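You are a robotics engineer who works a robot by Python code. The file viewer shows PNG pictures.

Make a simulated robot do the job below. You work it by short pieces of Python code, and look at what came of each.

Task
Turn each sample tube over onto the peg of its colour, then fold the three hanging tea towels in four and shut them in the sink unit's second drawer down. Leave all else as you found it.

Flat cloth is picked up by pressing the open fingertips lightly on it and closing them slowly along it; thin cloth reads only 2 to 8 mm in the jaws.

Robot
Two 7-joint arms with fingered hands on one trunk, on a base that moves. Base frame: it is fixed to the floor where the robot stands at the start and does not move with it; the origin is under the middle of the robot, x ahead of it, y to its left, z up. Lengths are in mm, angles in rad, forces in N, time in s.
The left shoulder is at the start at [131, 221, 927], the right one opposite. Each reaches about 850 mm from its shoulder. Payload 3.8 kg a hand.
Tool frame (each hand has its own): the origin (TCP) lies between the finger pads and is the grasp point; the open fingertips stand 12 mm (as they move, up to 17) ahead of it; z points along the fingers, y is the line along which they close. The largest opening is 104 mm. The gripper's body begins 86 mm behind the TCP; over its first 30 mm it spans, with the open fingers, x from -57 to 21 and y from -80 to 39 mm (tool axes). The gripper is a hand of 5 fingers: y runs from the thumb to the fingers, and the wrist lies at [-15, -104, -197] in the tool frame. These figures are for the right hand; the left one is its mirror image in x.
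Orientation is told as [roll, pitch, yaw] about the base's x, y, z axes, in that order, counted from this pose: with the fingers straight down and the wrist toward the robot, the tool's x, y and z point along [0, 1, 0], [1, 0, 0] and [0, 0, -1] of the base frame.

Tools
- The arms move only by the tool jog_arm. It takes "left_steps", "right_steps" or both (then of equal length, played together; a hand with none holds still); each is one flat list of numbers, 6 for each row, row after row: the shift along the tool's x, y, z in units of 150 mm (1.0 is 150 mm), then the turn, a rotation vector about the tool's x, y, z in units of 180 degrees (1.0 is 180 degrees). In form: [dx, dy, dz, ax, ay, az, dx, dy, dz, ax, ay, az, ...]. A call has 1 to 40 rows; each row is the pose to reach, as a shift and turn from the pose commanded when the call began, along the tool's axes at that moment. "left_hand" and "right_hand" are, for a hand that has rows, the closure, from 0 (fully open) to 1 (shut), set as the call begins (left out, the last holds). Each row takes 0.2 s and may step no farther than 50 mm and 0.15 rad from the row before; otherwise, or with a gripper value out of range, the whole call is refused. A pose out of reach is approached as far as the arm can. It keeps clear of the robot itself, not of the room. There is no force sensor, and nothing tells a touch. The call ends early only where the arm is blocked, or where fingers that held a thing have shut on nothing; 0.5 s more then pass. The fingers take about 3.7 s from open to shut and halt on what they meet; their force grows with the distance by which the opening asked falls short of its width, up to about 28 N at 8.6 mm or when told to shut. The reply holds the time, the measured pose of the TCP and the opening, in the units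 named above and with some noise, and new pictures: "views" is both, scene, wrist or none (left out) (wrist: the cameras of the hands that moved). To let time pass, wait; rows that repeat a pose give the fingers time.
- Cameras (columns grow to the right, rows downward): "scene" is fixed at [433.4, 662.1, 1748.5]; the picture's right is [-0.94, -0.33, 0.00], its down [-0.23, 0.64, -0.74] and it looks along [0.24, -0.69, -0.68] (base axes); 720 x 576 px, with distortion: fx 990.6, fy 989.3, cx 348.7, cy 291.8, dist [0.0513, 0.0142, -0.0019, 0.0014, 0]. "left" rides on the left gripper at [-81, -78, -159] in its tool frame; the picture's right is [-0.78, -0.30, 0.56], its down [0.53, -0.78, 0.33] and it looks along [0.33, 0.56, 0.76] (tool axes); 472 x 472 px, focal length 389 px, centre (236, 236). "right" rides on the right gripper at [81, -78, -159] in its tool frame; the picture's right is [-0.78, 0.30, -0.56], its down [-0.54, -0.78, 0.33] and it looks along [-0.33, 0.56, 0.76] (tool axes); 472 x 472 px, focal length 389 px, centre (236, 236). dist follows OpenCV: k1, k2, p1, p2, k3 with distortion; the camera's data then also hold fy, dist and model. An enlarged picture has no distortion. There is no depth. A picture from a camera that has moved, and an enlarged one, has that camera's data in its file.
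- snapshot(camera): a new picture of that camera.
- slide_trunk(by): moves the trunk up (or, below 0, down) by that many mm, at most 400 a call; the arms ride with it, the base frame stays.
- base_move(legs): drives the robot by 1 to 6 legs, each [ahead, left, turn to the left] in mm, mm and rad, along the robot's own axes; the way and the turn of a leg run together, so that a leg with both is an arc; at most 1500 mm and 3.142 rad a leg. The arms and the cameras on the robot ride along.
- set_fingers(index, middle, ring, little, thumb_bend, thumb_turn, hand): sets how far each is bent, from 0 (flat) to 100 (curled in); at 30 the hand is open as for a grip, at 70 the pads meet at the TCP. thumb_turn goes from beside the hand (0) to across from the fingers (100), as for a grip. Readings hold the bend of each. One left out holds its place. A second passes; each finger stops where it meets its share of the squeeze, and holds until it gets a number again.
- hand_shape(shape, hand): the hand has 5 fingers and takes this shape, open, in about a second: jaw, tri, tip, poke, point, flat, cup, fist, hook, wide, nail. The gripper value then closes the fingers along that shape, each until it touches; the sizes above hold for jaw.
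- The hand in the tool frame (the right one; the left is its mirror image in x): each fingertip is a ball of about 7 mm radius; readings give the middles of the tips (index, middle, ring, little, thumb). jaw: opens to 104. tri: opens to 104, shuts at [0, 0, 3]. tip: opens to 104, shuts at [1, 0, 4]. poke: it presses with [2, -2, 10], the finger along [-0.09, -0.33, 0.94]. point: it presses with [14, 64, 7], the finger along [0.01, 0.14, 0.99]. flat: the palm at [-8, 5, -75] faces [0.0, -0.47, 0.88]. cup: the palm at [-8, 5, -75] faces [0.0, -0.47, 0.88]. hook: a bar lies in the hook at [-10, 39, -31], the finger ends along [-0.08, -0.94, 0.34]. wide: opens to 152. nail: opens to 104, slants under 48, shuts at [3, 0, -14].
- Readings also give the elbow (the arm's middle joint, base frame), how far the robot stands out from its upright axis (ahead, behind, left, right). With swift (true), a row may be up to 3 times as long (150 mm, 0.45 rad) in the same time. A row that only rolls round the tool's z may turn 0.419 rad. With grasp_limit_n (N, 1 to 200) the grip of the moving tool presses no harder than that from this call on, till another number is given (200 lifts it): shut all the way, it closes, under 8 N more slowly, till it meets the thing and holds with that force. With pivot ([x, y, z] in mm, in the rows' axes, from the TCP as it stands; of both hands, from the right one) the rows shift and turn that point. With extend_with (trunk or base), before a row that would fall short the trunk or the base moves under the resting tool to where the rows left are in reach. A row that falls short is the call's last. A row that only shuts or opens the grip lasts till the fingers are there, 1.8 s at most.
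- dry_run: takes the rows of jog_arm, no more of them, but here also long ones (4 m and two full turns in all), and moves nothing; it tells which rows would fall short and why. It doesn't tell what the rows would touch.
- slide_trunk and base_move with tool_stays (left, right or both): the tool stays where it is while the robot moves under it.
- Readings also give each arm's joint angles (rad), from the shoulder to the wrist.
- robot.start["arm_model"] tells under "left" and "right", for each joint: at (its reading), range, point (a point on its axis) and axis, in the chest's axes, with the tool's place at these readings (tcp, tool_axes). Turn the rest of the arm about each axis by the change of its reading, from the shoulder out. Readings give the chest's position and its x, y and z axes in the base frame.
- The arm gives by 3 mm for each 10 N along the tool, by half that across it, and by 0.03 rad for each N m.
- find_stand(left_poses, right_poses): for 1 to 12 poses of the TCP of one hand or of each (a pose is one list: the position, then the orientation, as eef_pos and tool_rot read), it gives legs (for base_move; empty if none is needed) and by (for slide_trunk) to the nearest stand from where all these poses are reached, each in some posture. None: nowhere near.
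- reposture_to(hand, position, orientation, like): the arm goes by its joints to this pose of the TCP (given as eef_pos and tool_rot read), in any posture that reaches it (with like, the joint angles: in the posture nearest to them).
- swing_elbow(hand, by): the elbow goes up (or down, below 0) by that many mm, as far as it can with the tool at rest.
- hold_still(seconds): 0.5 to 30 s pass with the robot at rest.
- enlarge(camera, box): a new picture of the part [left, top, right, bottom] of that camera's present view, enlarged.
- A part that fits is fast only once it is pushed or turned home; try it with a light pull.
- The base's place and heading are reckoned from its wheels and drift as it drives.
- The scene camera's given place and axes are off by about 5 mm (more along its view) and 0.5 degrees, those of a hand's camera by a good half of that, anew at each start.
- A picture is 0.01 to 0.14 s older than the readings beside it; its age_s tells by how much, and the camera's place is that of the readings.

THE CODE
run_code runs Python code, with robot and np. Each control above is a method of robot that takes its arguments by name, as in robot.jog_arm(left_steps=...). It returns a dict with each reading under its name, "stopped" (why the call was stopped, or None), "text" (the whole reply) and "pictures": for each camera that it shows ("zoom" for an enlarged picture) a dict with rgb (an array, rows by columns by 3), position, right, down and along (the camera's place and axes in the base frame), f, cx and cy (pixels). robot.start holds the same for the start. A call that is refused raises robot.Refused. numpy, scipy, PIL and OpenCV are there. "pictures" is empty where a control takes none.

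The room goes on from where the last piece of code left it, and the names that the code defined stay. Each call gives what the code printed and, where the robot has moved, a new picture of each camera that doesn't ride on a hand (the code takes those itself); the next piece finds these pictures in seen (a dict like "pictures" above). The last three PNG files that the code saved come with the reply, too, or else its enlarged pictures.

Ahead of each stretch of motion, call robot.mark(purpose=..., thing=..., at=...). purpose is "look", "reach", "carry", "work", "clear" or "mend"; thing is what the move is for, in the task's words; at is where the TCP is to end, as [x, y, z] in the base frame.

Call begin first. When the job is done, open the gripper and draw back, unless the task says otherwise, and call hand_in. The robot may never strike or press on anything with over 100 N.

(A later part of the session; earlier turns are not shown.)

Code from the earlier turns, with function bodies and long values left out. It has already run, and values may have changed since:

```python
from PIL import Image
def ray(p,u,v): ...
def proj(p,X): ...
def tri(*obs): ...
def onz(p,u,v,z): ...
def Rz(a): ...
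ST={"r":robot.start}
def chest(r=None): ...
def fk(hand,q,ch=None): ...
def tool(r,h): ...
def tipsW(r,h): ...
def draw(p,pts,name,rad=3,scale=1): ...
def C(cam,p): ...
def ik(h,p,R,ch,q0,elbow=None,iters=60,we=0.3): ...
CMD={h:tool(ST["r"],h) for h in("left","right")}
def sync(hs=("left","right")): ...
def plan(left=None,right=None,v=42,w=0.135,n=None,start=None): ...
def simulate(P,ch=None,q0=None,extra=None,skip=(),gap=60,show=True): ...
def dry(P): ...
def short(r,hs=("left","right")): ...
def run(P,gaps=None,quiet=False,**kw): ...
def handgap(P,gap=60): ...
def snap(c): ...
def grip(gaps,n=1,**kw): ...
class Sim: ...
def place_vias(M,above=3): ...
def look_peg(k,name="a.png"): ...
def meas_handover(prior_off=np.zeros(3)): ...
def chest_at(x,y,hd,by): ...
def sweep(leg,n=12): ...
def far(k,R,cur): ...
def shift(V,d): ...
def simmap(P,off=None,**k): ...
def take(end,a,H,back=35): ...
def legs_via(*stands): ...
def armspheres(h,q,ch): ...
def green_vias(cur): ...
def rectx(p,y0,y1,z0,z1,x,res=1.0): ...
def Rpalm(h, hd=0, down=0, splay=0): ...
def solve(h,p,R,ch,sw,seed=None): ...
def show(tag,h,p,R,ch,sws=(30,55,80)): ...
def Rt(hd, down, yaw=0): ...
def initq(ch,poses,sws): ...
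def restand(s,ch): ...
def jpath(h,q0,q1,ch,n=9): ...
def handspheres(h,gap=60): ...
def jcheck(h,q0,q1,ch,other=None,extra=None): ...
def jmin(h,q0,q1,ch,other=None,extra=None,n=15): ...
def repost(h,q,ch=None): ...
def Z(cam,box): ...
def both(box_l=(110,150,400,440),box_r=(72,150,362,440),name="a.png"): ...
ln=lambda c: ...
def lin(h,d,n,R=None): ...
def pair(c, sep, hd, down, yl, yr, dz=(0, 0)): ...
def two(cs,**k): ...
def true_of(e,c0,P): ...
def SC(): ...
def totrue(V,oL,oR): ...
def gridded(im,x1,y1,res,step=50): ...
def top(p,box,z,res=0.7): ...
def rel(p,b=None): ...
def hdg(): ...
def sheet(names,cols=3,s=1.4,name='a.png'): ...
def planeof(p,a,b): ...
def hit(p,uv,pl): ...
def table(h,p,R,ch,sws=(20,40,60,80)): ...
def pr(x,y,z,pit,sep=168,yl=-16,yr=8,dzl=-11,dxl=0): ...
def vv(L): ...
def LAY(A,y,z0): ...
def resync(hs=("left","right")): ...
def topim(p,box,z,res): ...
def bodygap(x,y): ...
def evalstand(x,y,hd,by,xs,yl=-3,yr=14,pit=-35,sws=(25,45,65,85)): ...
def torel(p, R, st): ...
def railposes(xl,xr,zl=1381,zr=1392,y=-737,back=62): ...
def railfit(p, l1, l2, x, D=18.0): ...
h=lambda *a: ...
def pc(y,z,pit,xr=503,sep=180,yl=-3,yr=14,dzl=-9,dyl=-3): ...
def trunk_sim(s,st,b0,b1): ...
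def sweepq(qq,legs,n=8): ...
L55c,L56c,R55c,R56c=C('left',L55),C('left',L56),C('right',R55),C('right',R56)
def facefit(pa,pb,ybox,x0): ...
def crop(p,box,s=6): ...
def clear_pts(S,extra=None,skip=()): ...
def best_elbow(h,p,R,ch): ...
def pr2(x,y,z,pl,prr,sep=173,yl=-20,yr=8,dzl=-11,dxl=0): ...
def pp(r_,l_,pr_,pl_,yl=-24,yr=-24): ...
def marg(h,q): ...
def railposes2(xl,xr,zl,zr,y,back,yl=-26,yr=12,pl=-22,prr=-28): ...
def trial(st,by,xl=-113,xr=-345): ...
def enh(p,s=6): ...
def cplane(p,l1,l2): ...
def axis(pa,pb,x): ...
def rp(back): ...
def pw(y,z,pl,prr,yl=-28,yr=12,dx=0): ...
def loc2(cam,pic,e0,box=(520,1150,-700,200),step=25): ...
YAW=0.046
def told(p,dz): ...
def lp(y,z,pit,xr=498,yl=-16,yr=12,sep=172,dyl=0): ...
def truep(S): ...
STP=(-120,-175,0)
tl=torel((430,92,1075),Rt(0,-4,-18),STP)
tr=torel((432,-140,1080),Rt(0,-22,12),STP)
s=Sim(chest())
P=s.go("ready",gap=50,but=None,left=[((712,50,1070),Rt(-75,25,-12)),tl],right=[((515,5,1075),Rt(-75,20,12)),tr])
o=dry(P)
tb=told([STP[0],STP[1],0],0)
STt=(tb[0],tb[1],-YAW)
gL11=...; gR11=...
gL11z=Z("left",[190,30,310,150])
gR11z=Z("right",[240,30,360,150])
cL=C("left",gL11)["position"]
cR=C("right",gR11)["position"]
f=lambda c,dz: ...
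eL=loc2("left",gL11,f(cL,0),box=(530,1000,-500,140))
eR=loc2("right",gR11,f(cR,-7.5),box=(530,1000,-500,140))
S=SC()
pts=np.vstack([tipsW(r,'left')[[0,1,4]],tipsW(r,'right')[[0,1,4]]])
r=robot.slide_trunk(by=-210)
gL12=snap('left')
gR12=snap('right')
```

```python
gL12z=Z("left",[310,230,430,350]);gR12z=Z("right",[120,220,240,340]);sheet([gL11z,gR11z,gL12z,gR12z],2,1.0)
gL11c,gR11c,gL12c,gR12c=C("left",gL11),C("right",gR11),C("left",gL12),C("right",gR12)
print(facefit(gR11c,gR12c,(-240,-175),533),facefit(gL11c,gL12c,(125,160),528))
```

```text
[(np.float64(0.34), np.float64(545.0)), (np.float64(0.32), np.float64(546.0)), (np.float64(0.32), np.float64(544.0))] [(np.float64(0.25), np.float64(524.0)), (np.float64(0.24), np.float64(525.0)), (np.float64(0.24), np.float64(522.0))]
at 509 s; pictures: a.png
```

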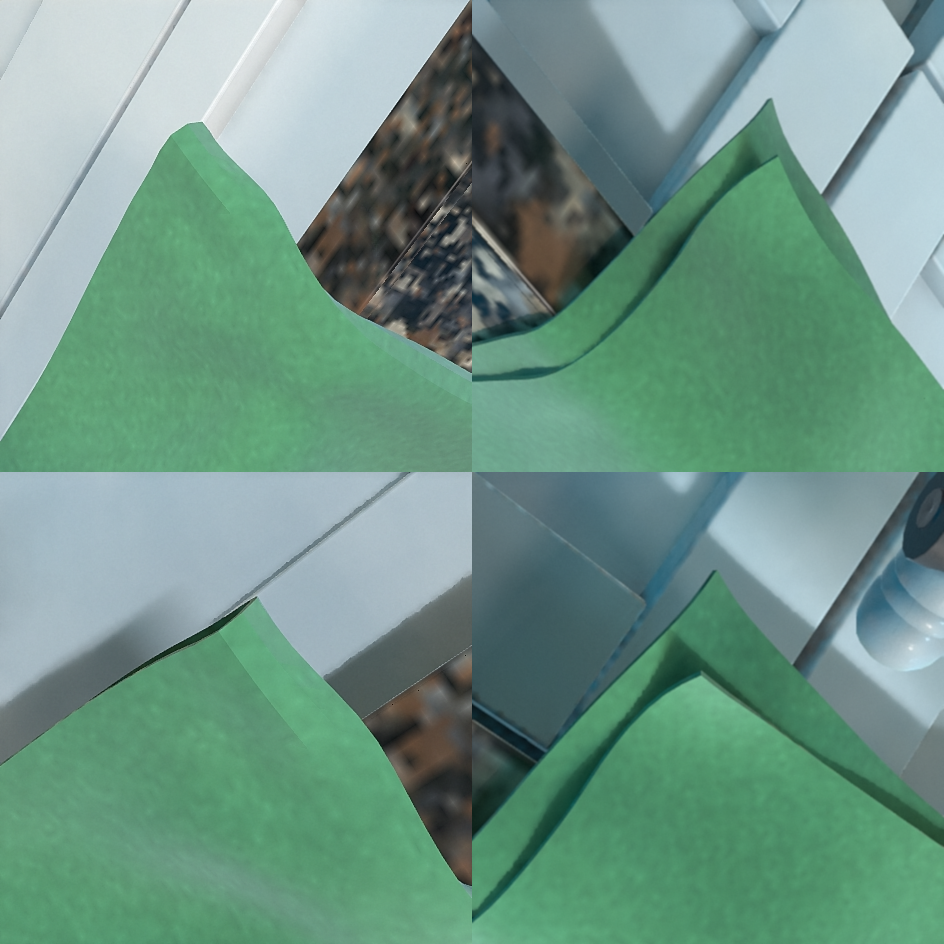

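```python
print("crease corner",tri((gL11z,203,123),(gL12z,257,125)),"outer",tri((gL11z,172,136),(gL12z,220,157)))
print("inner corner",tri((gR11z,298,99),(gR12z,243,98)),"outer corner",tri((gR11z,306,155),(gR12z,229,201)))
Image.fromarray(np.vstack([rectx(gL12c,-200,160,800,940,516,0.4),rectx(gR12c,-200,160,800,940,520,0.4)])).save('c.png')
# slab edge as each hand sees it
for h,e,c in(("left",eL,cL),("right",eR,cR)):
    P0=np.array([530.,100 if h=="left" else -130,910]);d=true_of(e,c,P0)-P0;print(h,"told+",d.round(1))
```

```text
crease corner (array([506.59, 114.65, 861.87]), [1.5, 1.5]) outer (array([499.66, 110.43, 864.77]), [1.5, 1.5])
inner corner (array([ 536.28, -152.31,  840.29]), [0.9, 0.9]) outer corner (array([ 524.15, -147.98,  858.89]), [1.0, 1.0])
left told+ [ 0.  17.7  2.2]
right told+ [-0.8 16.7 -9. ]
at 509 s; pictures: c.png
```

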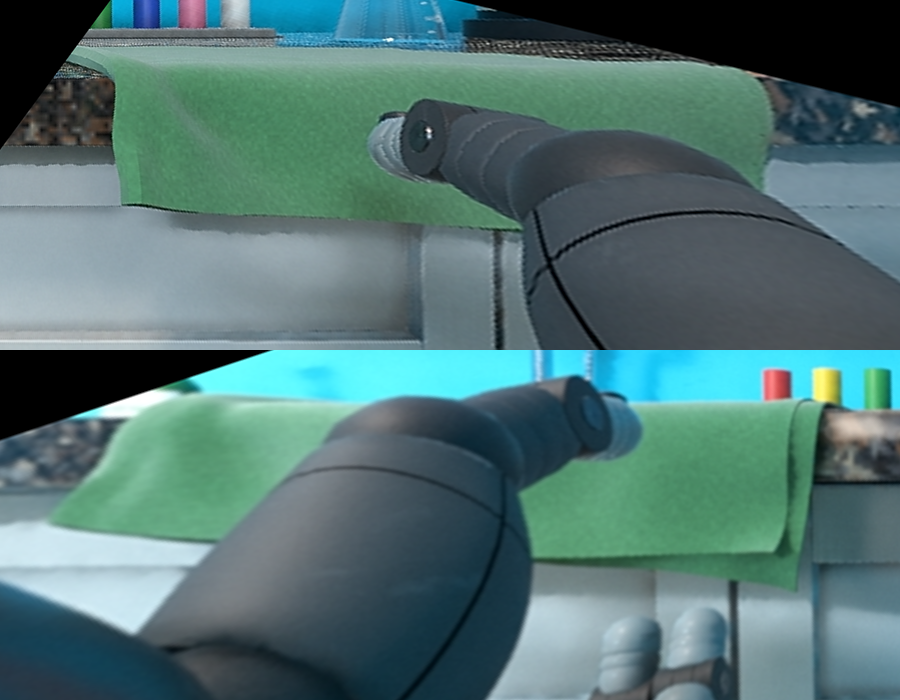

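```python
print('fold',tri((L55c,271.3,67.3),(L56c,397,232)))
print('UN',tri((R55c,318,91.3),(R56c,206,258)),'LN',tri((R55c,302,104),(R56c,187,269)))
Rl=Rt(0,-20,-20);Rr=Rt(0,-28,8)
P=plan(left=[((484,93,854),Rl),((511,89,855),Rl,6),((513,89,868),Rl)],right=[((490,-130,848),Rr),((527,-123,849),Rr,6),((528,-123,873),Rr)],v=22)
simulate(P,gap=50);print(handgap(P,50));o=dry(P)
for h,g,tp in(("left",54,[[-8,34,6],[9,34,6],[0,-35,4]]),("right",46,[[8,30,6],[-9,30,6],[0,-31,4]])):
    print(h,np.round(ST["r"][h+"_fingertips"])[[0,1,4]].tolist())
    T=np.array(ST["r"][h+"_fingertips"])[[0,1,4]]
    for p,R in P[h][2:]: print("  ",p.round(),(p+T@R.T).round().tolist())
```

```text
fold (array([503.78, 143.35, 849.95]), [2.5, 2.5])
UN (array([520.66, -82.2 , 836.99]), [0.7, 0.7]) LN (array([530.95, -83.77, 850.9 ]), [0.3, 0.3])
left 8 rows; hand (21, 'slab:28', 7) arm (198, 'slab:13', 7) err 0.0 jm 0.3 q [ 0.2   0.71 -0.18  1.84 -2.55  0.42 -0.  ] elbow [-18. 234. 889.]
right 8 rows; hand (8, 'cab:15', 6) arm (73, 'dfront:13', 4) err 0.0 jm 0.58 q [ 1.21  0.19 -1.61  1.39 -0.44 -1.11 -1.46] elbow [ 179. -427.  960.]
(127, 6)
DRY: every row is in reach
left [[-9.0, 34.0, 4.0], [9.0, 35.0, 4.0], [0.0, -35.0, 3.0]]
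   [463.  88. 859.] [[478.0, 95.0, 828.0], [472.0, 78.0, 826.0], [457.0, 87.0, 894.0]]
   [477.  91. 856.] [[494.0, 98.0, 826.0], [488.0, 81.0, 824.0], [469.0, 89.0, 890.0]]
   [490.  92. 854.] [[509.0, 99.0, 825.0], [503.0, 82.0, 822.0], [481.0, 90.0, 888.0]]
   [504.  90. 855.] [[523.0, 97.0, 825.0], [517.0, 80.0, 823.0], [495.0, 89.0, 888.0]]
   [512.  89. 862.] [[530.0, 96.0, 832.0], [525.0, 79.0, 830.0], [502.0, 88.0, 896.0]]
   [513.  89. 868.] [[531.0, 96.0, 838.0], [526.0, 79.0, 836.0], [503.0, 88.0, 902.0]]
right [[9.0, 30.0, 4.0], [-9.0, 30.0, 5.0], [0.0, -31.0, 2.0]]
   [ 469. -138.  856.] [[487.0, -146.0, 831.0], [484.0, -129.0, 831.0], [457.0, -138.0, 885.0]]
   [ 486. -132.  851.] [[505.0, -140.0, 826.0], [503.0, -123.0, 826.0], [474.0, -132.0, 879.0]]
   [ 505. -127.  848.] [[524.0, -136.0, 824.0], [522.0, -118.0, 824.0], [492.0, -127.0, 877.0]]
   [ 524. -124.  849.] [[543.0, -132.0, 825.0], [541.0, -114.0, 825.0], [511.0, -123.0, 878.0]]
   [ 528. -123.  864.] [[547.0, -131.0, 840.0], [545.0, -114.0, 840.0], [515.0, -123.0, 893.0]]
   [ 528. -123.  873.] [[547.0, -131.0, 849.0], [545.0, -114.0, 849.0], [516.0, -123.0, 902.0]]
at 509 s; pictures: scene
```

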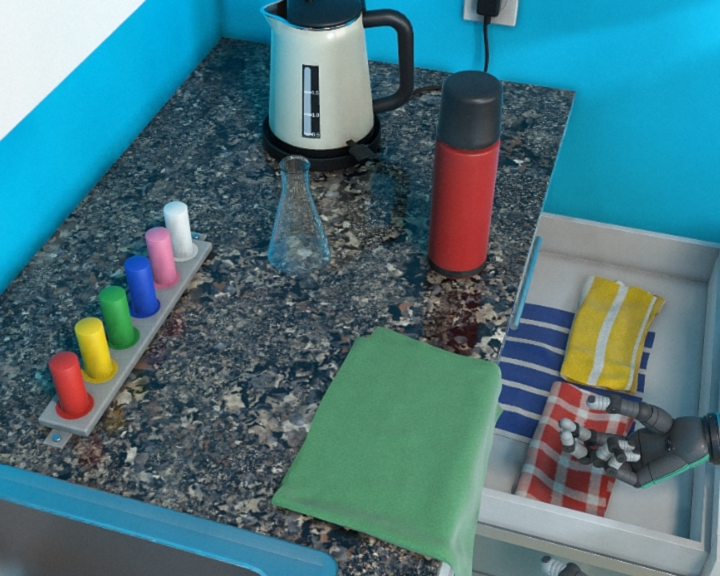

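```python
P=plan(left=[((484,92,861),Rl),((511,88,862),Rl,6),((513,88,873),Rl)],right=[((490,-130,848),Rr),((527,-123,849),Rr,6),((528,-123,874),Rr)],v=22)
simulate(P,gap=50);o=dry(P)
if "every row" in o["text"]:
    r=run(P);print(tipsW(r,'left')[[0,1,4]],tipsW(r,'right')[[0,1,4]])
    a,b=both((150,190,380,420),(100,200,330,430),name='a.png');sheet([a,b],2,1.6)
```

```text
left 8 rows; hand (21, 'slab:28', 7) arm (198, 'slab:13', 7) err 0.0 jm 0.29 q [ 0.21  0.71 -0.18  1.85 -2.55  0.44  0.  ] elbow [-17. 234. 889.]
right 8 rows; hand (8, 'cab:15', 6) arm (73, 'dfront:13', 4) err 0.0 jm 0.57 q [ 1.21  0.19 -1.61  1.39 -0.44 -1.11 -1.47] elbow [ 179. -427.  960.]
DRY: every row is in reach
t 510.7 stopped None chest [-101.6, -172.0, 1118.8] base [-120.1, -172.7, -0.028]
   left [513.8, 87.8, 870.0] [-2.777, 1.229, 0.018] gap 52.5 elb [-17.0, 230.9, 886.0] q [0.202, 0.7, -0.169, 1.85, -2.552, 0.45, -0.012]
   right [528.4, -122.8, 872.3] [2.998, 1.082, -0.002] gap 46.1 elb [178.0, -426.8, 957.1] q [1.196, 0.19, -1.6, 1.393, -0.45, -1.107, -1.477]
[[531.98  95.19 840.32]
 [526.37  78.18 837.68]
 [504.43  86.26 903.8 ]] [[ 547.42 -131.16  847.88]
 [ 545.27 -113.45  847.85]
 [ 516.05 -122.62  900.85]]
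at 511 s; pictures: scene, a.png
```

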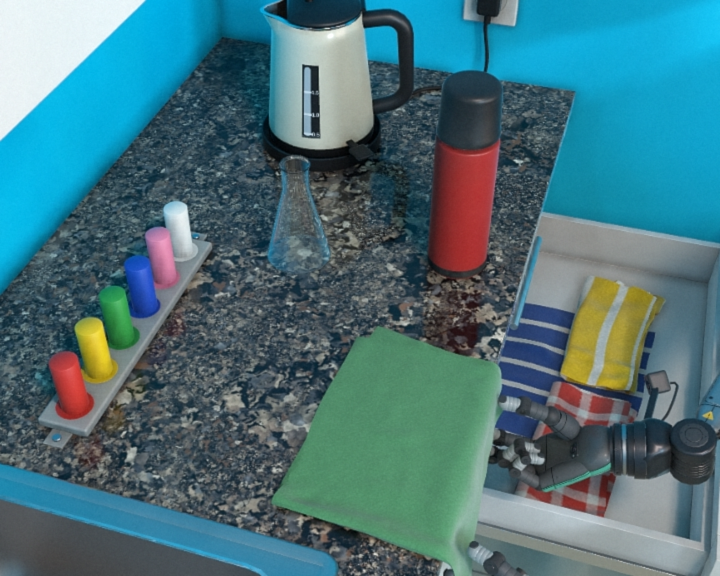

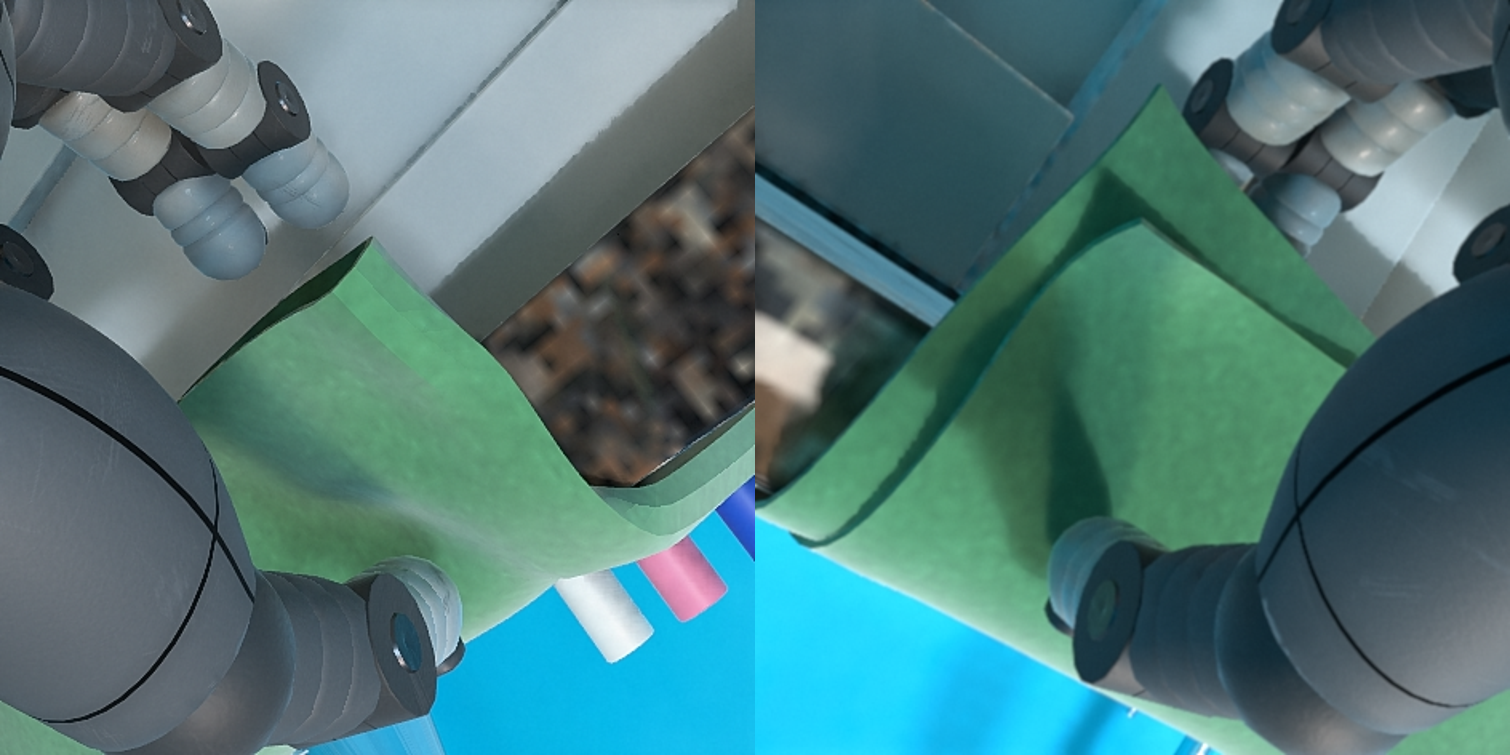

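```python
print(tri((a,373/1.6,237/1.6),(gL11z,203,123)))
edge=np.array([(172,136),(100,255),(52,360),(0,438)],float)
def dline(u):
    return min(np.linalg.norm(u-(p+np.clip((u-p)@(q-p)/((q-p)@(q-p)),0,1)*(q-p))) for p,q in zip(edge[:-1],edge[1:]))
for uv in [(280,318),(230,360),(185,398)]:
    o_,d_=ray(a,uv[0]/1.6,uv[1]/1.6);ts=np.arange(150,260,0.5);X=o_+ts[:,None]*d_;U=proj(gL11z,X);k_=np.argmin([dline(u) for u in U]);print(uv,X[k_].round(1),round(dline(U[k_]),1))
```

```text
(array([507.59, 114.37, 861.41]), [1.7, 1.7])
(280, 318) [500.3 100.8 862.9] 0.3
(230, 360) [501.3  87.3 861.7] 0.3
(185, 398) [503.1  73.1 860.2] 0.2
at 511 s; pictures: none, as the robot has not moved
```

```python
r=run({"left":lin("left",(-4,0,6),4),"right":lin("right",(-3,0,3),4)},gaps={"left":0,"right":0},quiet=True,grasp_limit_n=14)
r=grip({"left":0,"right":0});short(r)
a,b=both((150,190,380,420),(100,200,330,430),name='a.png');sheet([a,b],2,1.6)
```

```text
t 512.8 None {'left': (0.3, [[-9.0, 3.0, 5.0], [8.0, 5.0, 4.0], [0.0, -11.0, 3.0]]), 'right': (0.0, [[9.0, 1.0, 4.0], [-8.0, 3.0, 4.0], [-0.0, -11.0, 4.0]])}
t 512.8 stopped None chest [-101.6, -172.0, 1118.8] base [-120.1, -172.7, -0.028]
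   left [510.3, 87.9, 876.6] [-2.777, 1.227, 0.017] gap 0.3 elb [-20.0, 232.9, 887.0] q [0.19, 0.705, -0.154, 1.876, -2.553, 0.468, -0.003]
   right [525.8, -122.6, 875.2] [2.999, 1.081, -0.003] gap 0.0 elb [177.9, -428.9, 957.2] q [1.197, 0.197, -1.597, 1.412, -0.447, -1.117, -1.485]
at 513 s; pictures: scene, a.png
```

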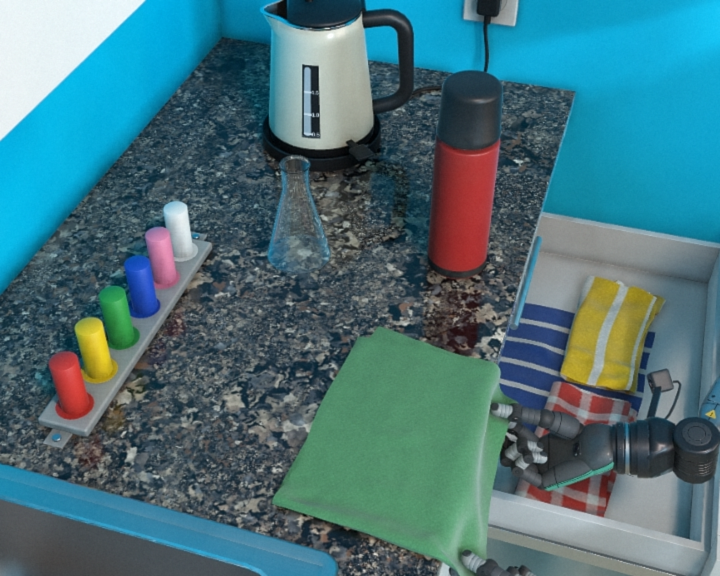

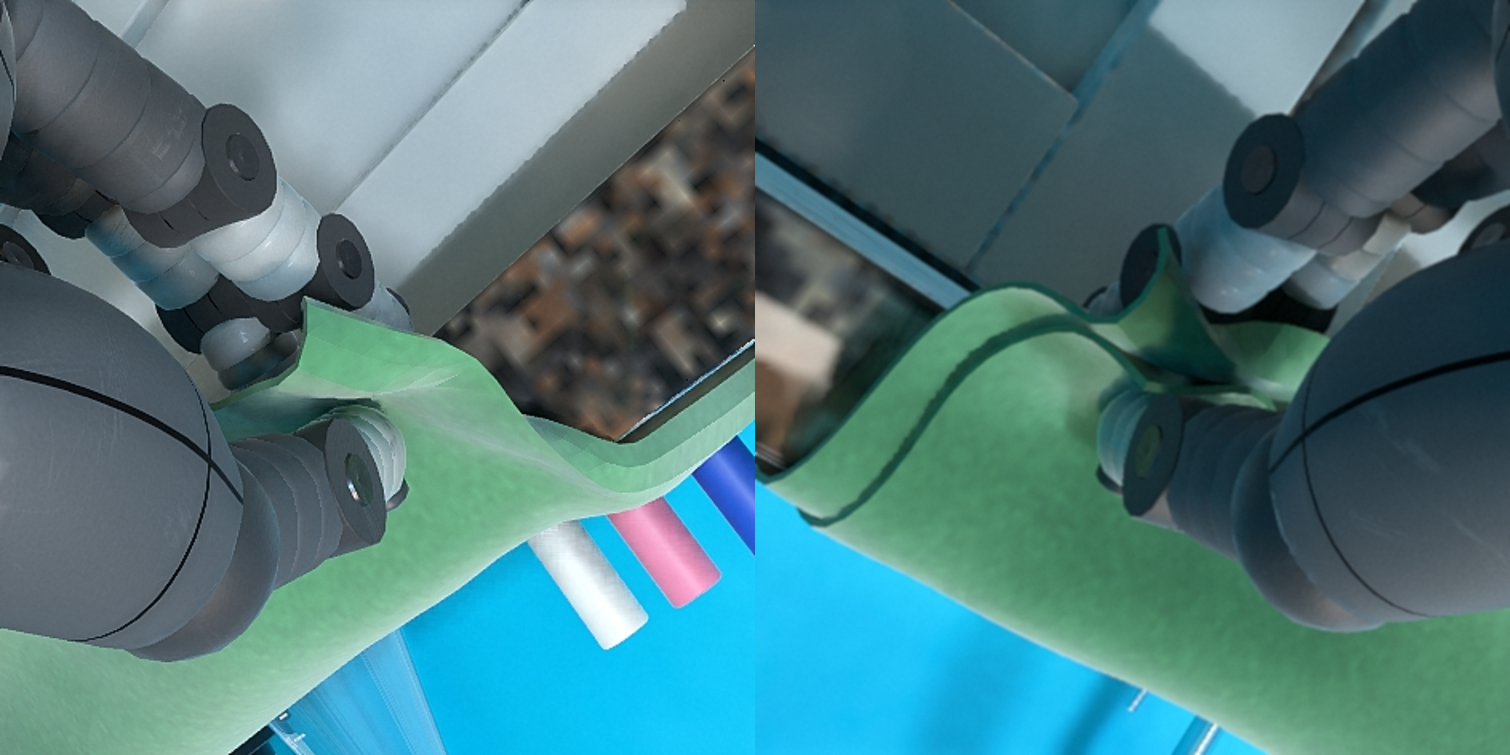

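```python
def g2(r_,l_,pr_,pl_,yl=-20,yr=4): return (np.array(l_,float),Rt(0,pl_,yl)),(np.array(r_,float),Rt(0,pr_,yr))
SEP=np.linalg.norm(CMD["left"][0]-CMD["right"][0]);print(SEP)
LIFT=[g2((511,-123,896),(498,87,894),-26,-14,yr=8),g2((497,-125,978),(490,86,968),-20,0,yr=8),g2((485,-130,1100),(483,81,1090),-16,4,yr=8),g2((430,-200,1085),(430,11,1075),-14,8,yr=6),g2((415,-350,990),(412,-139,980),-2,12,yr=2)]
HOV=[g2((372,-420,878),(375,-209,868),20,26,yr=0)]
OUT=[g2((420,-420,828),(423,-209,818),26,30,yr=0),g2((498,-420,748),(501,-209,738),38,38,yr=0)]
BACK=[g2((462,-420,718),(462,-209,708),45,45,yr=0),g2((412,-420,672),(402,-209,662),50,50,yr=0),g2((366,-420,745),(362,-209,735),50,50,yr=0)]
for dzE in (0,-50):
    s=Sim(chest())
    if dzE: s.swing("right",dzE)
    P=s.go("lift",gap=0,but="all",v=32,**vv(LIFT+HOV));print(handgap(P,5))
    if not dzE: o=dry(P);PL=P
    s.go("out",gap=0,but="all",**vv(OUT));s.go("back",gap=0,but="all",**vv(BACK))
print([round(float(np.linalg.norm(a[0]-b[0])),1) for a,b in zip(PL["left"],PL["right"])])
q=np.array(ST["r"]["right_joint angles"])
for p,R in PL["right"]:
    q,e=ik("right",p,R,chest(),q);print(p.round(),fk("right",q,chest())[2][3].round(),q.round(2))
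```

```text
211.61521684415797
lift: left 21 rows; hand (15, 'slab:15', 0) arm (205, 'dfront:9', 20) err 0.0 jm 0.25 q [ 0.86  0.35 -0.93  2.05 -2.6   1.65  0.89] elbow [138. 120. 903.]
right 21 rows; hand (1, 'slab:15', 0) arm (-5, 'green:6', 20) err 0.0 jm 0.13 q [ 1.1   1.26 -1.13  2.34  0.81 -1.27 -2.06] elbow [  22. -667. 1052.]
(116, 19)
DRY: every row is in reach
out: left 6 rows; hand (47, 'cab:28', 5) arm (83, 'slab:13', 5) err 0.0 jm 0.28 q [ 0.99  0.15 -0.9   1.22 -2.42  1.33  0.53] elbow [168.  61. 923.]
right 6 rows; hand (36, 'h1:27', 5) arm (4, 'green:6', 0) err 0.0 jm 0.25 q [ 1.18  0.74 -1.21  1.46  1.   -1.27 -2.48] elbow [ 129. -576.  994.]
back: left 7 rows; hand (32, 'dleft:11', 3) arm (87, 'slab:13', 0) err 0.0 jm 0.41 q [ 0.78  0.28 -0.9   1.68 -2.35  1.59  0.77] elbow [123. 101. 885.]
right 7 rows; hand (47, 'dfloor:15', 3) arm (61, 'green:6', 6) err 0.0 jm 0.53 q [ 1.09  0.98 -1.21  1.87  1.13 -1.44 -2.32] elbow [  78. -625. 1005.]
swing right [ 140. -420.  907.] (104, 'dfront:12')
lift: left 21 rows; hand (15, 'slab:15', 0) arm (205, 'dfront:9', 20) err 0.0 jm 0.25 q [ 0.86  0.35 -0.93  2.05 -2.6   1.65  0.89] elbow [138. 120. 903.]
right 21 rows; hand (1, 'slab:15', 0) arm (23, 'green:6', 20) err 0.0 jm 0.13 q [ 0.53  1.03 -0.5   2.34  0.68 -1.47 -2.28] elbow [   4. -639.  968.]
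(116, 19)
out: left 6 rows; hand (47, 'cab:28', 5) arm (83, 'slab:13', 5) err 0.0 jm 0.28 q [ 0.99  0.15 -0.9   1.22 -2.42  1.33  0.53] elbow [168.  61. 923.]
right 6 rows; hand (36, 'h1:27', 5) arm (35, 'green:6', 0) err 0.0 jm 0.25 q [ 0.88  0.58 -0.74  1.46  0.72 -1.46 -2.64] elbow [ 108. -542.  931.]
back: left 7 rows; hand (32, 'dleft:11', 3) arm (87, 'slab:13', 0) err 0.0 jm 0.41 q [ 0.78  0.28 -0.9   1.68 -2.35  1.59  0.77] elbow [123. 101. 885.]
right 7 rows; hand (47, 'dfloor:15', 3) arm (95, 'green:6', 6) err 0.0 jm 0.31 q [ 0.67  0.78 -0.68  1.87  0.88 -1.69 -2.47] elbow [  49. -590.  928.]
[210.9, 210.5, 210.7, 210.8, 210.8, 210.8, 209.6, 206.1, 206.1, 206.1, 206.7, 207.4, 208.1, 208.7, 209.5, 210.1, 210.6, 210.9, 211.0, 211.2, 211.3]
[ 518. -123.  887.] [ 179. -436.  960.] [ 1.21  0.22 -1.58  1.48 -0.4  -1.15 -1.53]
[ 509. -123.  912.] [ 182. -445.  969.] [ 1.24  0.25 -1.55  1.59 -0.31 -1.2  -1.61]
[ 503. -124.  943.] [ 188. -452.  982.] [ 1.28  0.27 -1.5   1.68 -0.2  -1.26 -1.69]
[ 498. -125.  974.] [ 193. -456.  994.] [ 1.32  0.29 -1.45  1.75 -0.09 -1.31 -1.77]
[ 494. -126. 1005.] [ 198. -458. 1007.] [ 1.36  0.29 -1.4   1.8  -0.   -1.36 -1.83]
[ 491. -127. 1036.] [ 203. -458. 1021.] [ 1.41  0.29 -1.35  1.83  0.08 -1.41 -1.88]
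[ 487. -130. 1067.] [ 207. -457. 1035.] [ 1.45  0.29 -1.3   1.85  0.17 -1.46 -1.93]
[ 476. -142. 1092.] [ 208. -466. 1045.] [ 1.48  0.31 -1.25  1.92  0.24 -1.52 -1.96]
[ 456. -166. 1092.] [ 201. -487. 1042.] [ 1.47  0.39 -1.23  2.03  0.27 -1.57 -1.95]
[ 440. -192. 1084.] [ 190. -510. 1037.] [ 1.44  0.47 -1.21  2.13  0.28 -1.6  -1.94]
[ 431. -219. 1071.] [ 176. -534. 1032.] [ 1.4   0.57 -1.19  2.21  0.31 -1.6  -1.93]
[ 426. -246. 1056.] [ 160. -558. 1028.] [ 1.36  0.66 -1.17  2.27  0.34 -1.58 -1.93]
[ 423. -272. 1039.] [ 141. -580. 1026.] [ 1.32  0.75 -1.15  2.31  0.37 -1.54 -1.93]
[ 420. -298. 1023.] [ 121. -601. 1027.] [ 1.28  0.85 -1.14  2.34  0.41 -1.49 -1.93]
[ 416. -324. 1004.] [ 100. -620. 1029.] [ 1.24  0.94 -1.12  2.36  0.45 -1.44 -1.94]
[ 411. -347.  984.] [  79. -635. 1034.] [ 1.21  1.03 -1.11  2.38  0.51 -1.39 -1.94]
[ 404. -367.  961.] [  62. -647. 1039.] [ 1.18  1.1  -1.1   2.38  0.57 -1.35 -1.96]
[ 394. -384.  936.] [  47. -655. 1043.] [ 1.15  1.16 -1.11  2.38  0.64 -1.33 -1.98]
[ 385. -399.  911.] [  35. -661. 1047.] [ 1.13  1.21 -1.11  2.37  0.72 -1.3  -2.01]
[ 376. -413.  889.] [  27. -665. 1051.] [ 1.11  1.24 -1.12  2.35  0.77 -1.28 -2.04]
[ 372. -420.  878.] [  22. -667. 1052.] [ 1.1   1.26 -1.13  2.34  0.81 -1.27 -2.06]
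at 514 s; pictures: scene
```

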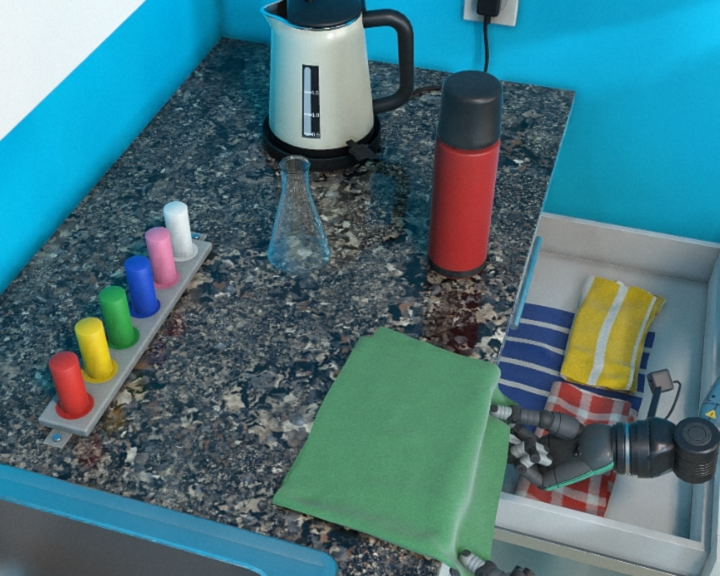

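```python
for yr,dzE in ((-14,0),(-22,0),(-16,-40)):
    print("==",yr,dzE)
    LIFT=[g2((511,-123,896),(498,87,894),-26,-14,yr=8),g2((497,-125,978),(490,86,968),-20,0,yr=8),g2((485,-130,1100),(483,81,1090),-16,4,yr=6),g2((440,-200,1085),(440,11,1075),-14,8,yr=0),g2((425,-350,990),(422,-139,980),-2,12,yr=yr*.7)]
    HOV=[g2((380,-415,878),(383,-204,868),16,26,yr=yr)]
    OUT=[g2((420,-415,828),(423,-204,818),26,30,yr=yr),g2((498,-415,748),(501,-204,738),38,38,yr=yr)]
    BACK=[g2((462,-415,718),(462,-204,708),45,45,yr=yr),g2((412,-415,672),(402,-204,662),50,50,yr=yr),g2((366,-415,745),(362,-204,735),50,50,yr=yr)]
    s=Sim(chest())
    if dzE: s.swing("right",dzE)
    P=s.go("lift",gap=0,but="all",v=32,**vv(LIFT+HOV));print(handgap(P,5))
    s.go("out",gap=0,but="all",**vv(OUT));s.go("back",gap=0,but="all",**vv(BACK))
```

```text
== -14 0
lift: left 21 rows; hand (15, 'slab:15', 0) arm (206, 'slab:13', 0) err 0.0 jm 0.28 q [ 0.87  0.35 -0.91  2.04 -2.58  1.64  0.87] elbow [138. 122. 904.]
right 21 rows; hand (1, 'slab:15', 0) arm (42, 'green:6', 20) err 0.0 jm 0.21 q [ 1.07  1.05 -1.14  2.29  0.56 -1.56 -1.82] elbow [  63. -637. 1014.]
(97, 19)
out: left 6 rows; hand (44, 'dleft:13', 5) arm (83, 'slab:13', 5) err 0.0 jm 0.29 q [ 0.98  0.16 -0.89  1.23 -2.42  1.33  0.52] elbow [167.  65. 922.]
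right 6 rows; hand (36, 'h1:27', 5) arm (52, 'green:6', 0) err 0.0 jm 0.29 q [ 1.17  0.6  -1.2   1.4   0.79 -1.45 -2.24] elbow [ 147. -542.  979.]
back: left 7 rows; hand (27, 'dleft:12', 3) arm (87, 'slab:13', 0) err 0.0 jm 0.41 q [ 0.78  0.29 -0.89  1.69 -2.35  1.6   0.77] elbow [121. 104. 885.]
right 7 rows; hand (46, 'dfloor:18', 3) arm (88, 'slab:13', 0) err 0.0 jm 0.33 q [ 1.05  0.82 -1.18  1.83  0.94 -1.67 -2.1 ] elbow [ 101. -593.  978.]
== -22 0
lift: left 21 rows; hand (15, 'slab:15', 0) arm (206, 'slab:13', 0) err 0.0 jm 0.28 q [ 0.87  0.35 -0.91  2.04 -2.58  1.64  0.87] elbow [138. 122. 904.]
right 21 rows; hand (1, 'slab:15', 0) arm (72, 'green:6', 20) err 0.0 jm 0.26 q [ 1.07  0.93 -1.14  2.24  0.5  -1.73 -1.74] elbow [  85. -617.  998.]
(84, 20)
out: left 6 rows; hand (44, 'dleft:13', 5) arm (83, 'slab:13', 5) err 0.0 jm 0.29 q [ 0.98  0.16 -0.89  1.23 -2.42  1.33  0.52] elbow [167.  65. 922.]
right 6 rows; hand (36, 'h1:27', 5) arm (76, 'slab:13', 5) err 0.0 jm 0.29 q [ 1.17  0.51 -1.2   1.33  0.7  -1.55 -2.14] elbow [ 158. -520.  974.]
back: left 7 rows; hand (27, 'dleft:12', 3) arm (87, 'slab:13', 0) err 0.0 jm 0.41 q [ 0.78  0.29 -0.89  1.69 -2.35  1.6   0.77] elbow [121. 104. 885.]
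right 7 rows; hand (45, 'dfloor:18', 3) arm (79, 'slab:13', 0) err 0.0 jm 0.21 q [ 1.04  0.72 -1.18  1.77  0.84 -1.79 -2.  ] elbow [ 113. -572.  965.]
== -16 -40
swing right [ 149. -424.  917.] (105, 'dfront:12')
lift: left 21 rows; hand (15, 'slab:15', 0) arm (206, 'slab:13', 0) err 0.0 jm 0.28 q [ 0.87  0.35 -0.91  2.04 -2.58  1.64  0.87] elbow [138. 122. 904.]
right 21 rows; hand (1, 'slab:15', 0) arm (76, 'green:6', 20) err 0.0 jm 0.22 q [ 0.69  0.85 -0.74  2.28  0.37 -1.72 -2.03] elbow [  46. -604.  942.]
(94, 19)
out: left 6 rows; hand (44, 'dleft:13', 5) arm (83, 'slab:13', 5) err 0.0 jm 0.29 q [ 0.98  0.16 -0.89  1.23 -2.42  1.33  0.52] elbow [167.  65. 922.]
right 6 rows; hand (36, 'h1:27', 5) arm (84, 'slab:13', 5) err 0.0 jm 0.29 q [ 0.96  0.47 -0.86  1.39  0.52 -1.59 -2.37] elbow [ 132. -511.  932.]
back: left 7 rows; hand (27, 'dleft:12', 3) arm (87, 'slab:13', 0) err 0.0 jm 0.41 q [ 0.78  0.29 -0.89  1.69 -2.35  1.6   0.77] elbow [121. 104. 885.]
right 7 rows; hand (45, 'dfloor:18', 3) arm (86, 'slab:13', 0) err 0.0 jm 0.13 q [ 0.76  0.65 -0.81  1.82  0.66 -1.87 -2.24] elbow [  77. -558.  917.]
at 514 s; pictures: none, as the robot has not moved
```

```python
yr=-8
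LIFT=[g2((511,-123,896),(498,87,894),-26,-14,yr=8),g2((497,-125,978),(490,86,968),-20,0,yr=8),g2((485,-130,1100),(483,81,1090),-17,4,yr=6),g2((440,-200,1085),(440,11,1075),-15,8,yr=2),g2((425,-345,990),(422,-134,980),-3,12,yr=-5)]
HOV=[g2((385,-415,884),(388,-204,874),16,26,yr=yr)]
s=Sim(chest());s.swing("right",-55);P=s.go("lift",gap=0,but="all",v=32,**vv(LIFT+HOV))
robot.mark(purpose="carry",thing="green tea towel",at=[385.,-415.,884.])
r=robot.swing_elbow(hand="right",by=-55);ST["r"]=r;short(r,["right"])
P=plan(v=32,**vv(LIFT+HOV));simulate(P,gap=0);o=dry(P)
if "every row" in o["text"] and not r["stopped"]:
    n=14;pred=simulate({"right":P["right"][:n]},gap=0);e_pred=fk("right",pred["right"])[2][3]
    r=run({h:P[h][:n] for h in P});e_act=np.array(r["right_elbow"]);print(e_pred,e_act)
    if e_act[1]>e_pred[1]-18 and e_act[2]<e_pred[2]+30 and not r["stopped"]:
        r=run({h:P[h][n:] for h in P})
    gL13=snap('left');gR13=snap('right');sheet([gL13,gR13],2,1.6)
```

```text
swing right [ 135. -418.  902.] (103, 'dfront:12')
lift: left 21 rows; hand (15, 'slab:15', 0) arm (206, 'slab:13', 0) err 0.0 jm 0.28 q [ 0.88  0.35 -0.9   2.02 -2.57  1.65  0.86] elbow [142. 120. 907.]
right 21 rows; hand (1, 'slab:15', 0) arm (76, 'green:6', 20) err 0.0 jm 0.18 q [ 0.54  0.84 -0.54  2.31  0.43 -1.62 -2.23] elbow [  21. -604.  928.]
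t 515.2 stopped None chest [-101.5, -172.1, 1118.5] base [-120.0, -172.7, -0.028]
   right [525.3, -122.4, 875.1] [2.997, 1.084, -0.005] gap 0.0 elb [137.8, -419.1, 905.1] q [0.939, 0.162, -1.274, 1.415, -0.628, -1.002, -1.717]
left 21 rows; hand (15, 'slab:15', 0) arm (206, 'slab:13', 0) err 0.0 jm 0.28 q [ 0.88  0.35 -0.9   2.02 -2.57  1.65  0.86] elbow [142. 120. 907.]
right 21 rows; hand (2, 'slab:15', 0) arm (68, 'green:6', 20) err 0.0 jm 0.18 q [ 0.57  0.87 -0.56  2.31  0.45 -1.61 -2.2 ] elbow [  24. -610.  935.]
DRY: every row is in reach
right 14 rows; hand (2, 'slab:15', 0) arm (116, 'dfront:12', 0) err 0.0 jm 0.24 q [ 0.91  0.53 -0.8   2.27  0.1  -1.67 -2.2 ] elbow [ 117. -529.  929.]
t 518.5 stopped None chest [-101.5, -172.2, 1118.6] base [-120.1, -172.7, -0.028]
   left [428.8, -86.1, 1008.8] [0.309, 1.379, 3.103] gap 0.0 elb [137.9, 201.0, 954.1] q [0.96, 0.63, -0.604, 2.22, -2.4, 1.649, 0.679]
   right [430.8, -293.1, 1022.3] [-3.14, 1.442, -0.038] gap 0.0 elb [118.0, -532.0, 931.9] q [0.918, 0.545, -0.813, 2.272, 0.105, -1.665, -2.189]
[ 117.1  -529.05  928.78] [ 118.  -532.   931.9]
t 520.4 stopped None chest [-101.4, -172.1, 1118.5] base [-120.1, -172.7, -0.028]
   left [388.9, -203.9, 870.1] [0.335, 1.114, 3.128] gap 0.0 elb [149.1, 128.1, 917.1] q [0.927, 0.379, -0.951, 2.016, -2.534, 1.623, 0.895]
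   right [386.3, -414.8, 882.6] [0.131, 1.297, 3.133] gap 0.0 elb [24.9, -613.0, 940.1] q [0.581, 0.887, -0.588, 2.306, 0.454, -1.592, -2.182]
at 521 s; pictures: scene, left.png, right.png, a.png
```

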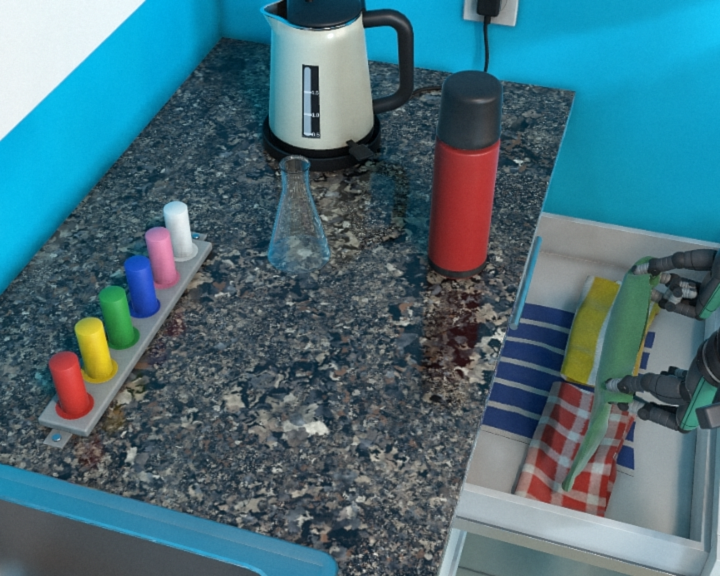

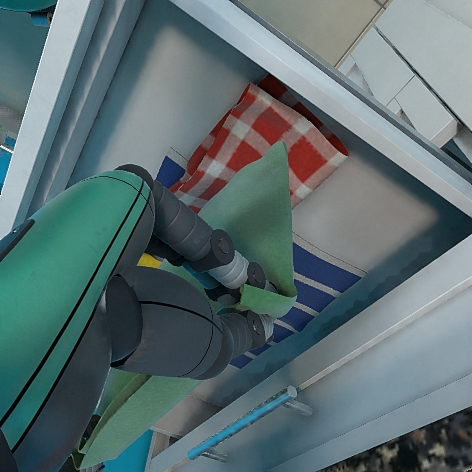

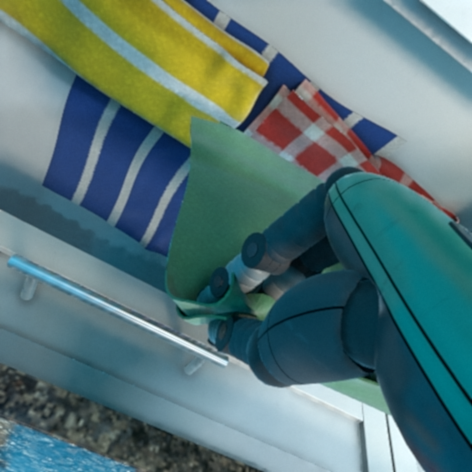

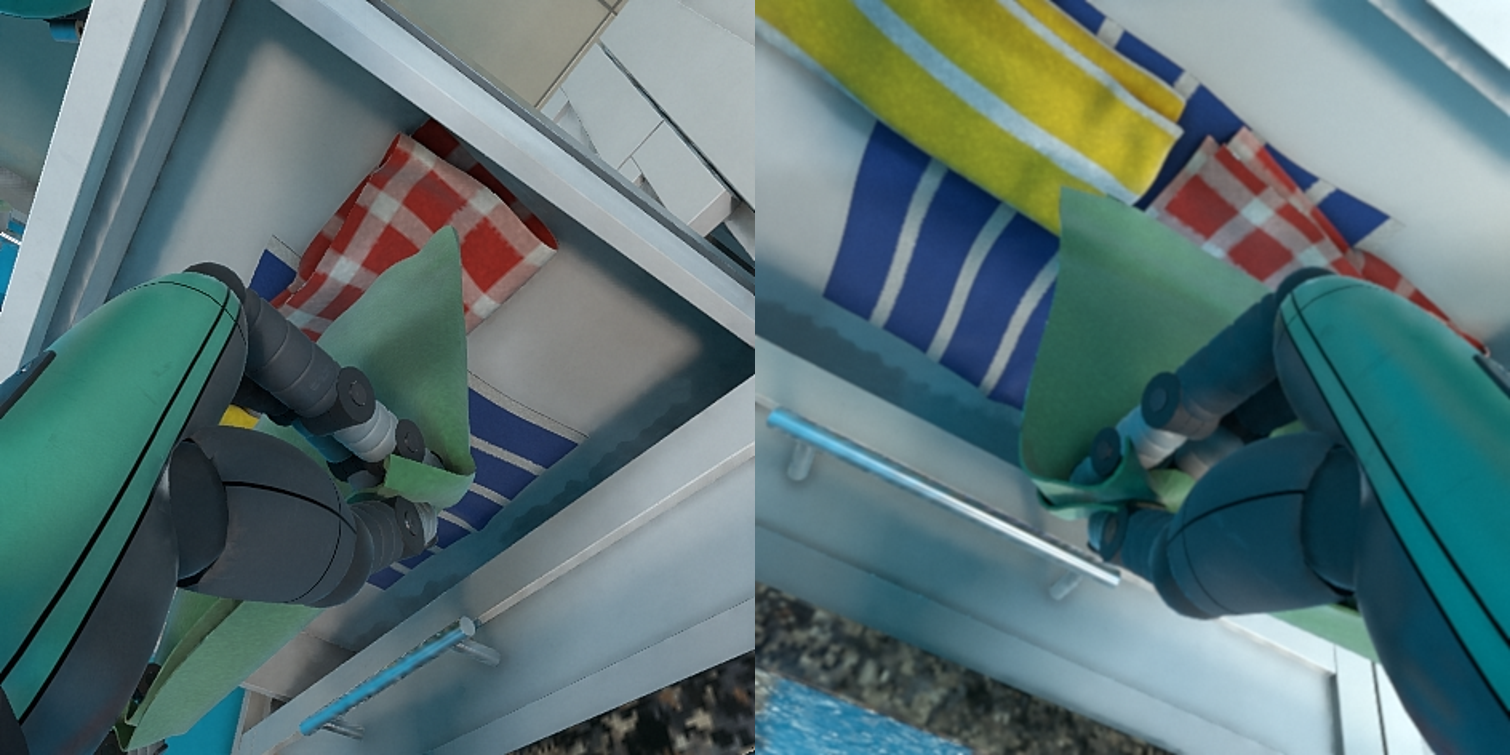

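```python
def to_told(p,dz):
    q=dict(p);Q=Rz(-0.028);p0=np.array([430,-40,0.])
    q["position"]=Q@(np.array(p["position"])-p0-[1,13,0])+p0+[0,0,dz]
    for k_ in("right","down","along"): q[k_]=Q@np.array(p[k_])
    return q
gSz=Z("scene",[490,330,690,520]);gLz=Z("left",[150,60,370,280]);gRz=Z("right",[150,50,410,310])
im=Image.new('RGB',(720+472,944));im.paste(Image.fromarray(gSz['rgb']),(0,0));im.paste(Image.fromarray(gLz['rgb']),(720,0));im.paste(Image.fromarray(gRz['rgb']),(720,472));im.save('a.png');print(gSz['rgb'].shape)
bx=(300,560,-520,-120)
Image.fromarray(np.vstack([topim(C('left',gL13),bx,632,0.5),topim(C('right',gR13),bx,643,0.5)])).save('b.png')
```

```text
(579, 720, 3)
at 522 s; pictures: a.png, b.png
```

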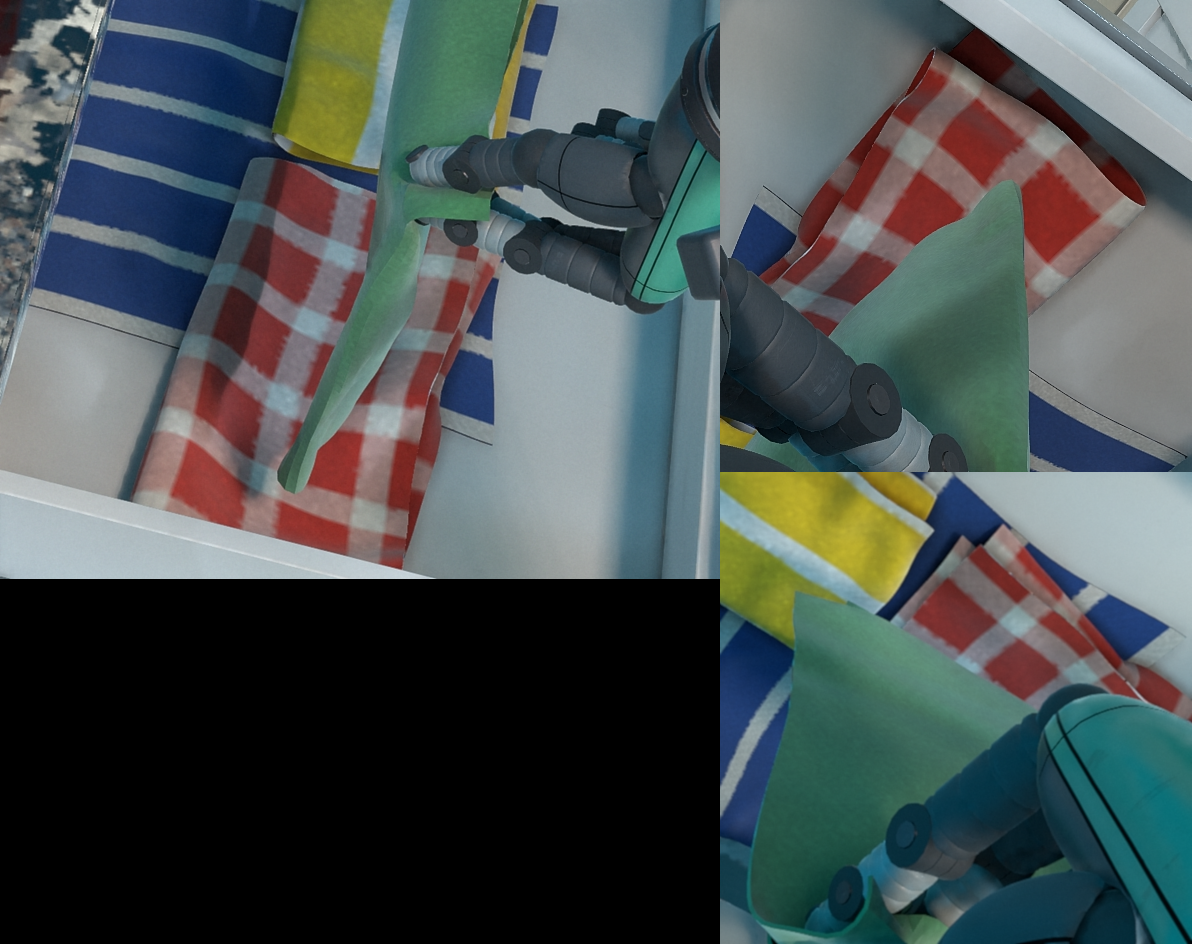

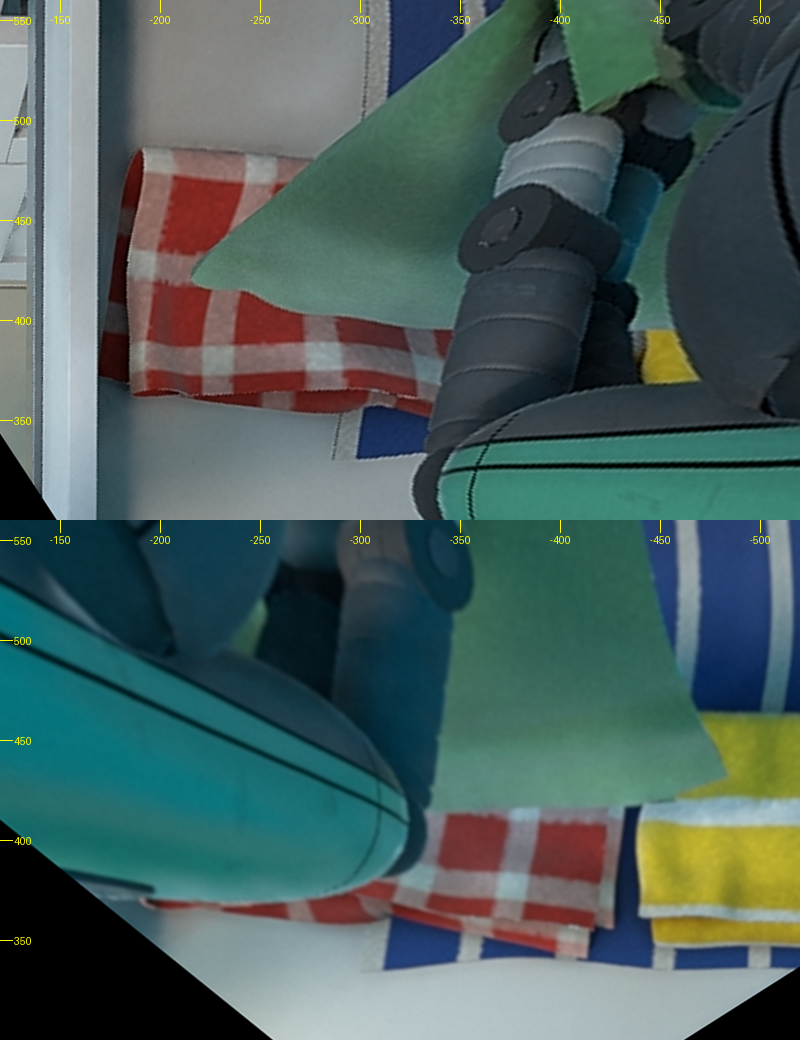

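```python
SL=to_told(gSz,-2);SR=to_told(gSz,9)
print("blue corner",tri((SL,493,445),(gLz,44,187)),tri((SR,493,445),(gRz,464,163)))
print("green BL",tri((SL,291,491),(gLz,290,181)))
print("red cross L",tri((SL,283,402),(gLz,0,0)) if 0 else "", "red cross near",tri((SL,370,520),(gLz,189,146)),tri((SL,388,420),(gLz,117,243)))
print("yellow corner",tri((SR,274,135),(gRz,75,175)))
for z_ in (665,675,685,695): print("green BR inner",onz(gRz,76,120,z_).round(),"outer",onz(gRz,130,130,z_).round())
s2=Z("scene",[560,240,700,400]);Image.fromarray(s2['rgb']).save('a.png')
```

```text
blue corner (array([ 333.32, -306.94,  597.8 ]), [0.3, 0.3]) (array([ 336.78, -293.26,  626.21]), [1.5, 1.5])
green BL (array([ 421.15, -209.54,  651.78]), [0.7, 0.7])
red cross L  red cross near (array([ 383.24, -240.51,  605.69]), [0.5, 0.5]) (array([ 382.75, -319.51,  585.39]), [1.9, 1.9])
yellow corner (array([ 466.35, -465.22,  625.01]), [6.5, 6.5])
green BR inner [ 420. -482.  665.] outer [ 409. -457.  665.]
green BR inner [ 415. -482.  675.] outer [ 404. -457.  675.]
green BR inner [ 410. -482.  685.] outer [ 399. -458.  685.]
green BR inner [ 405. -482.  695.] outer [ 394. -458.  695.]
at 522 s; pictures: a.png
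```

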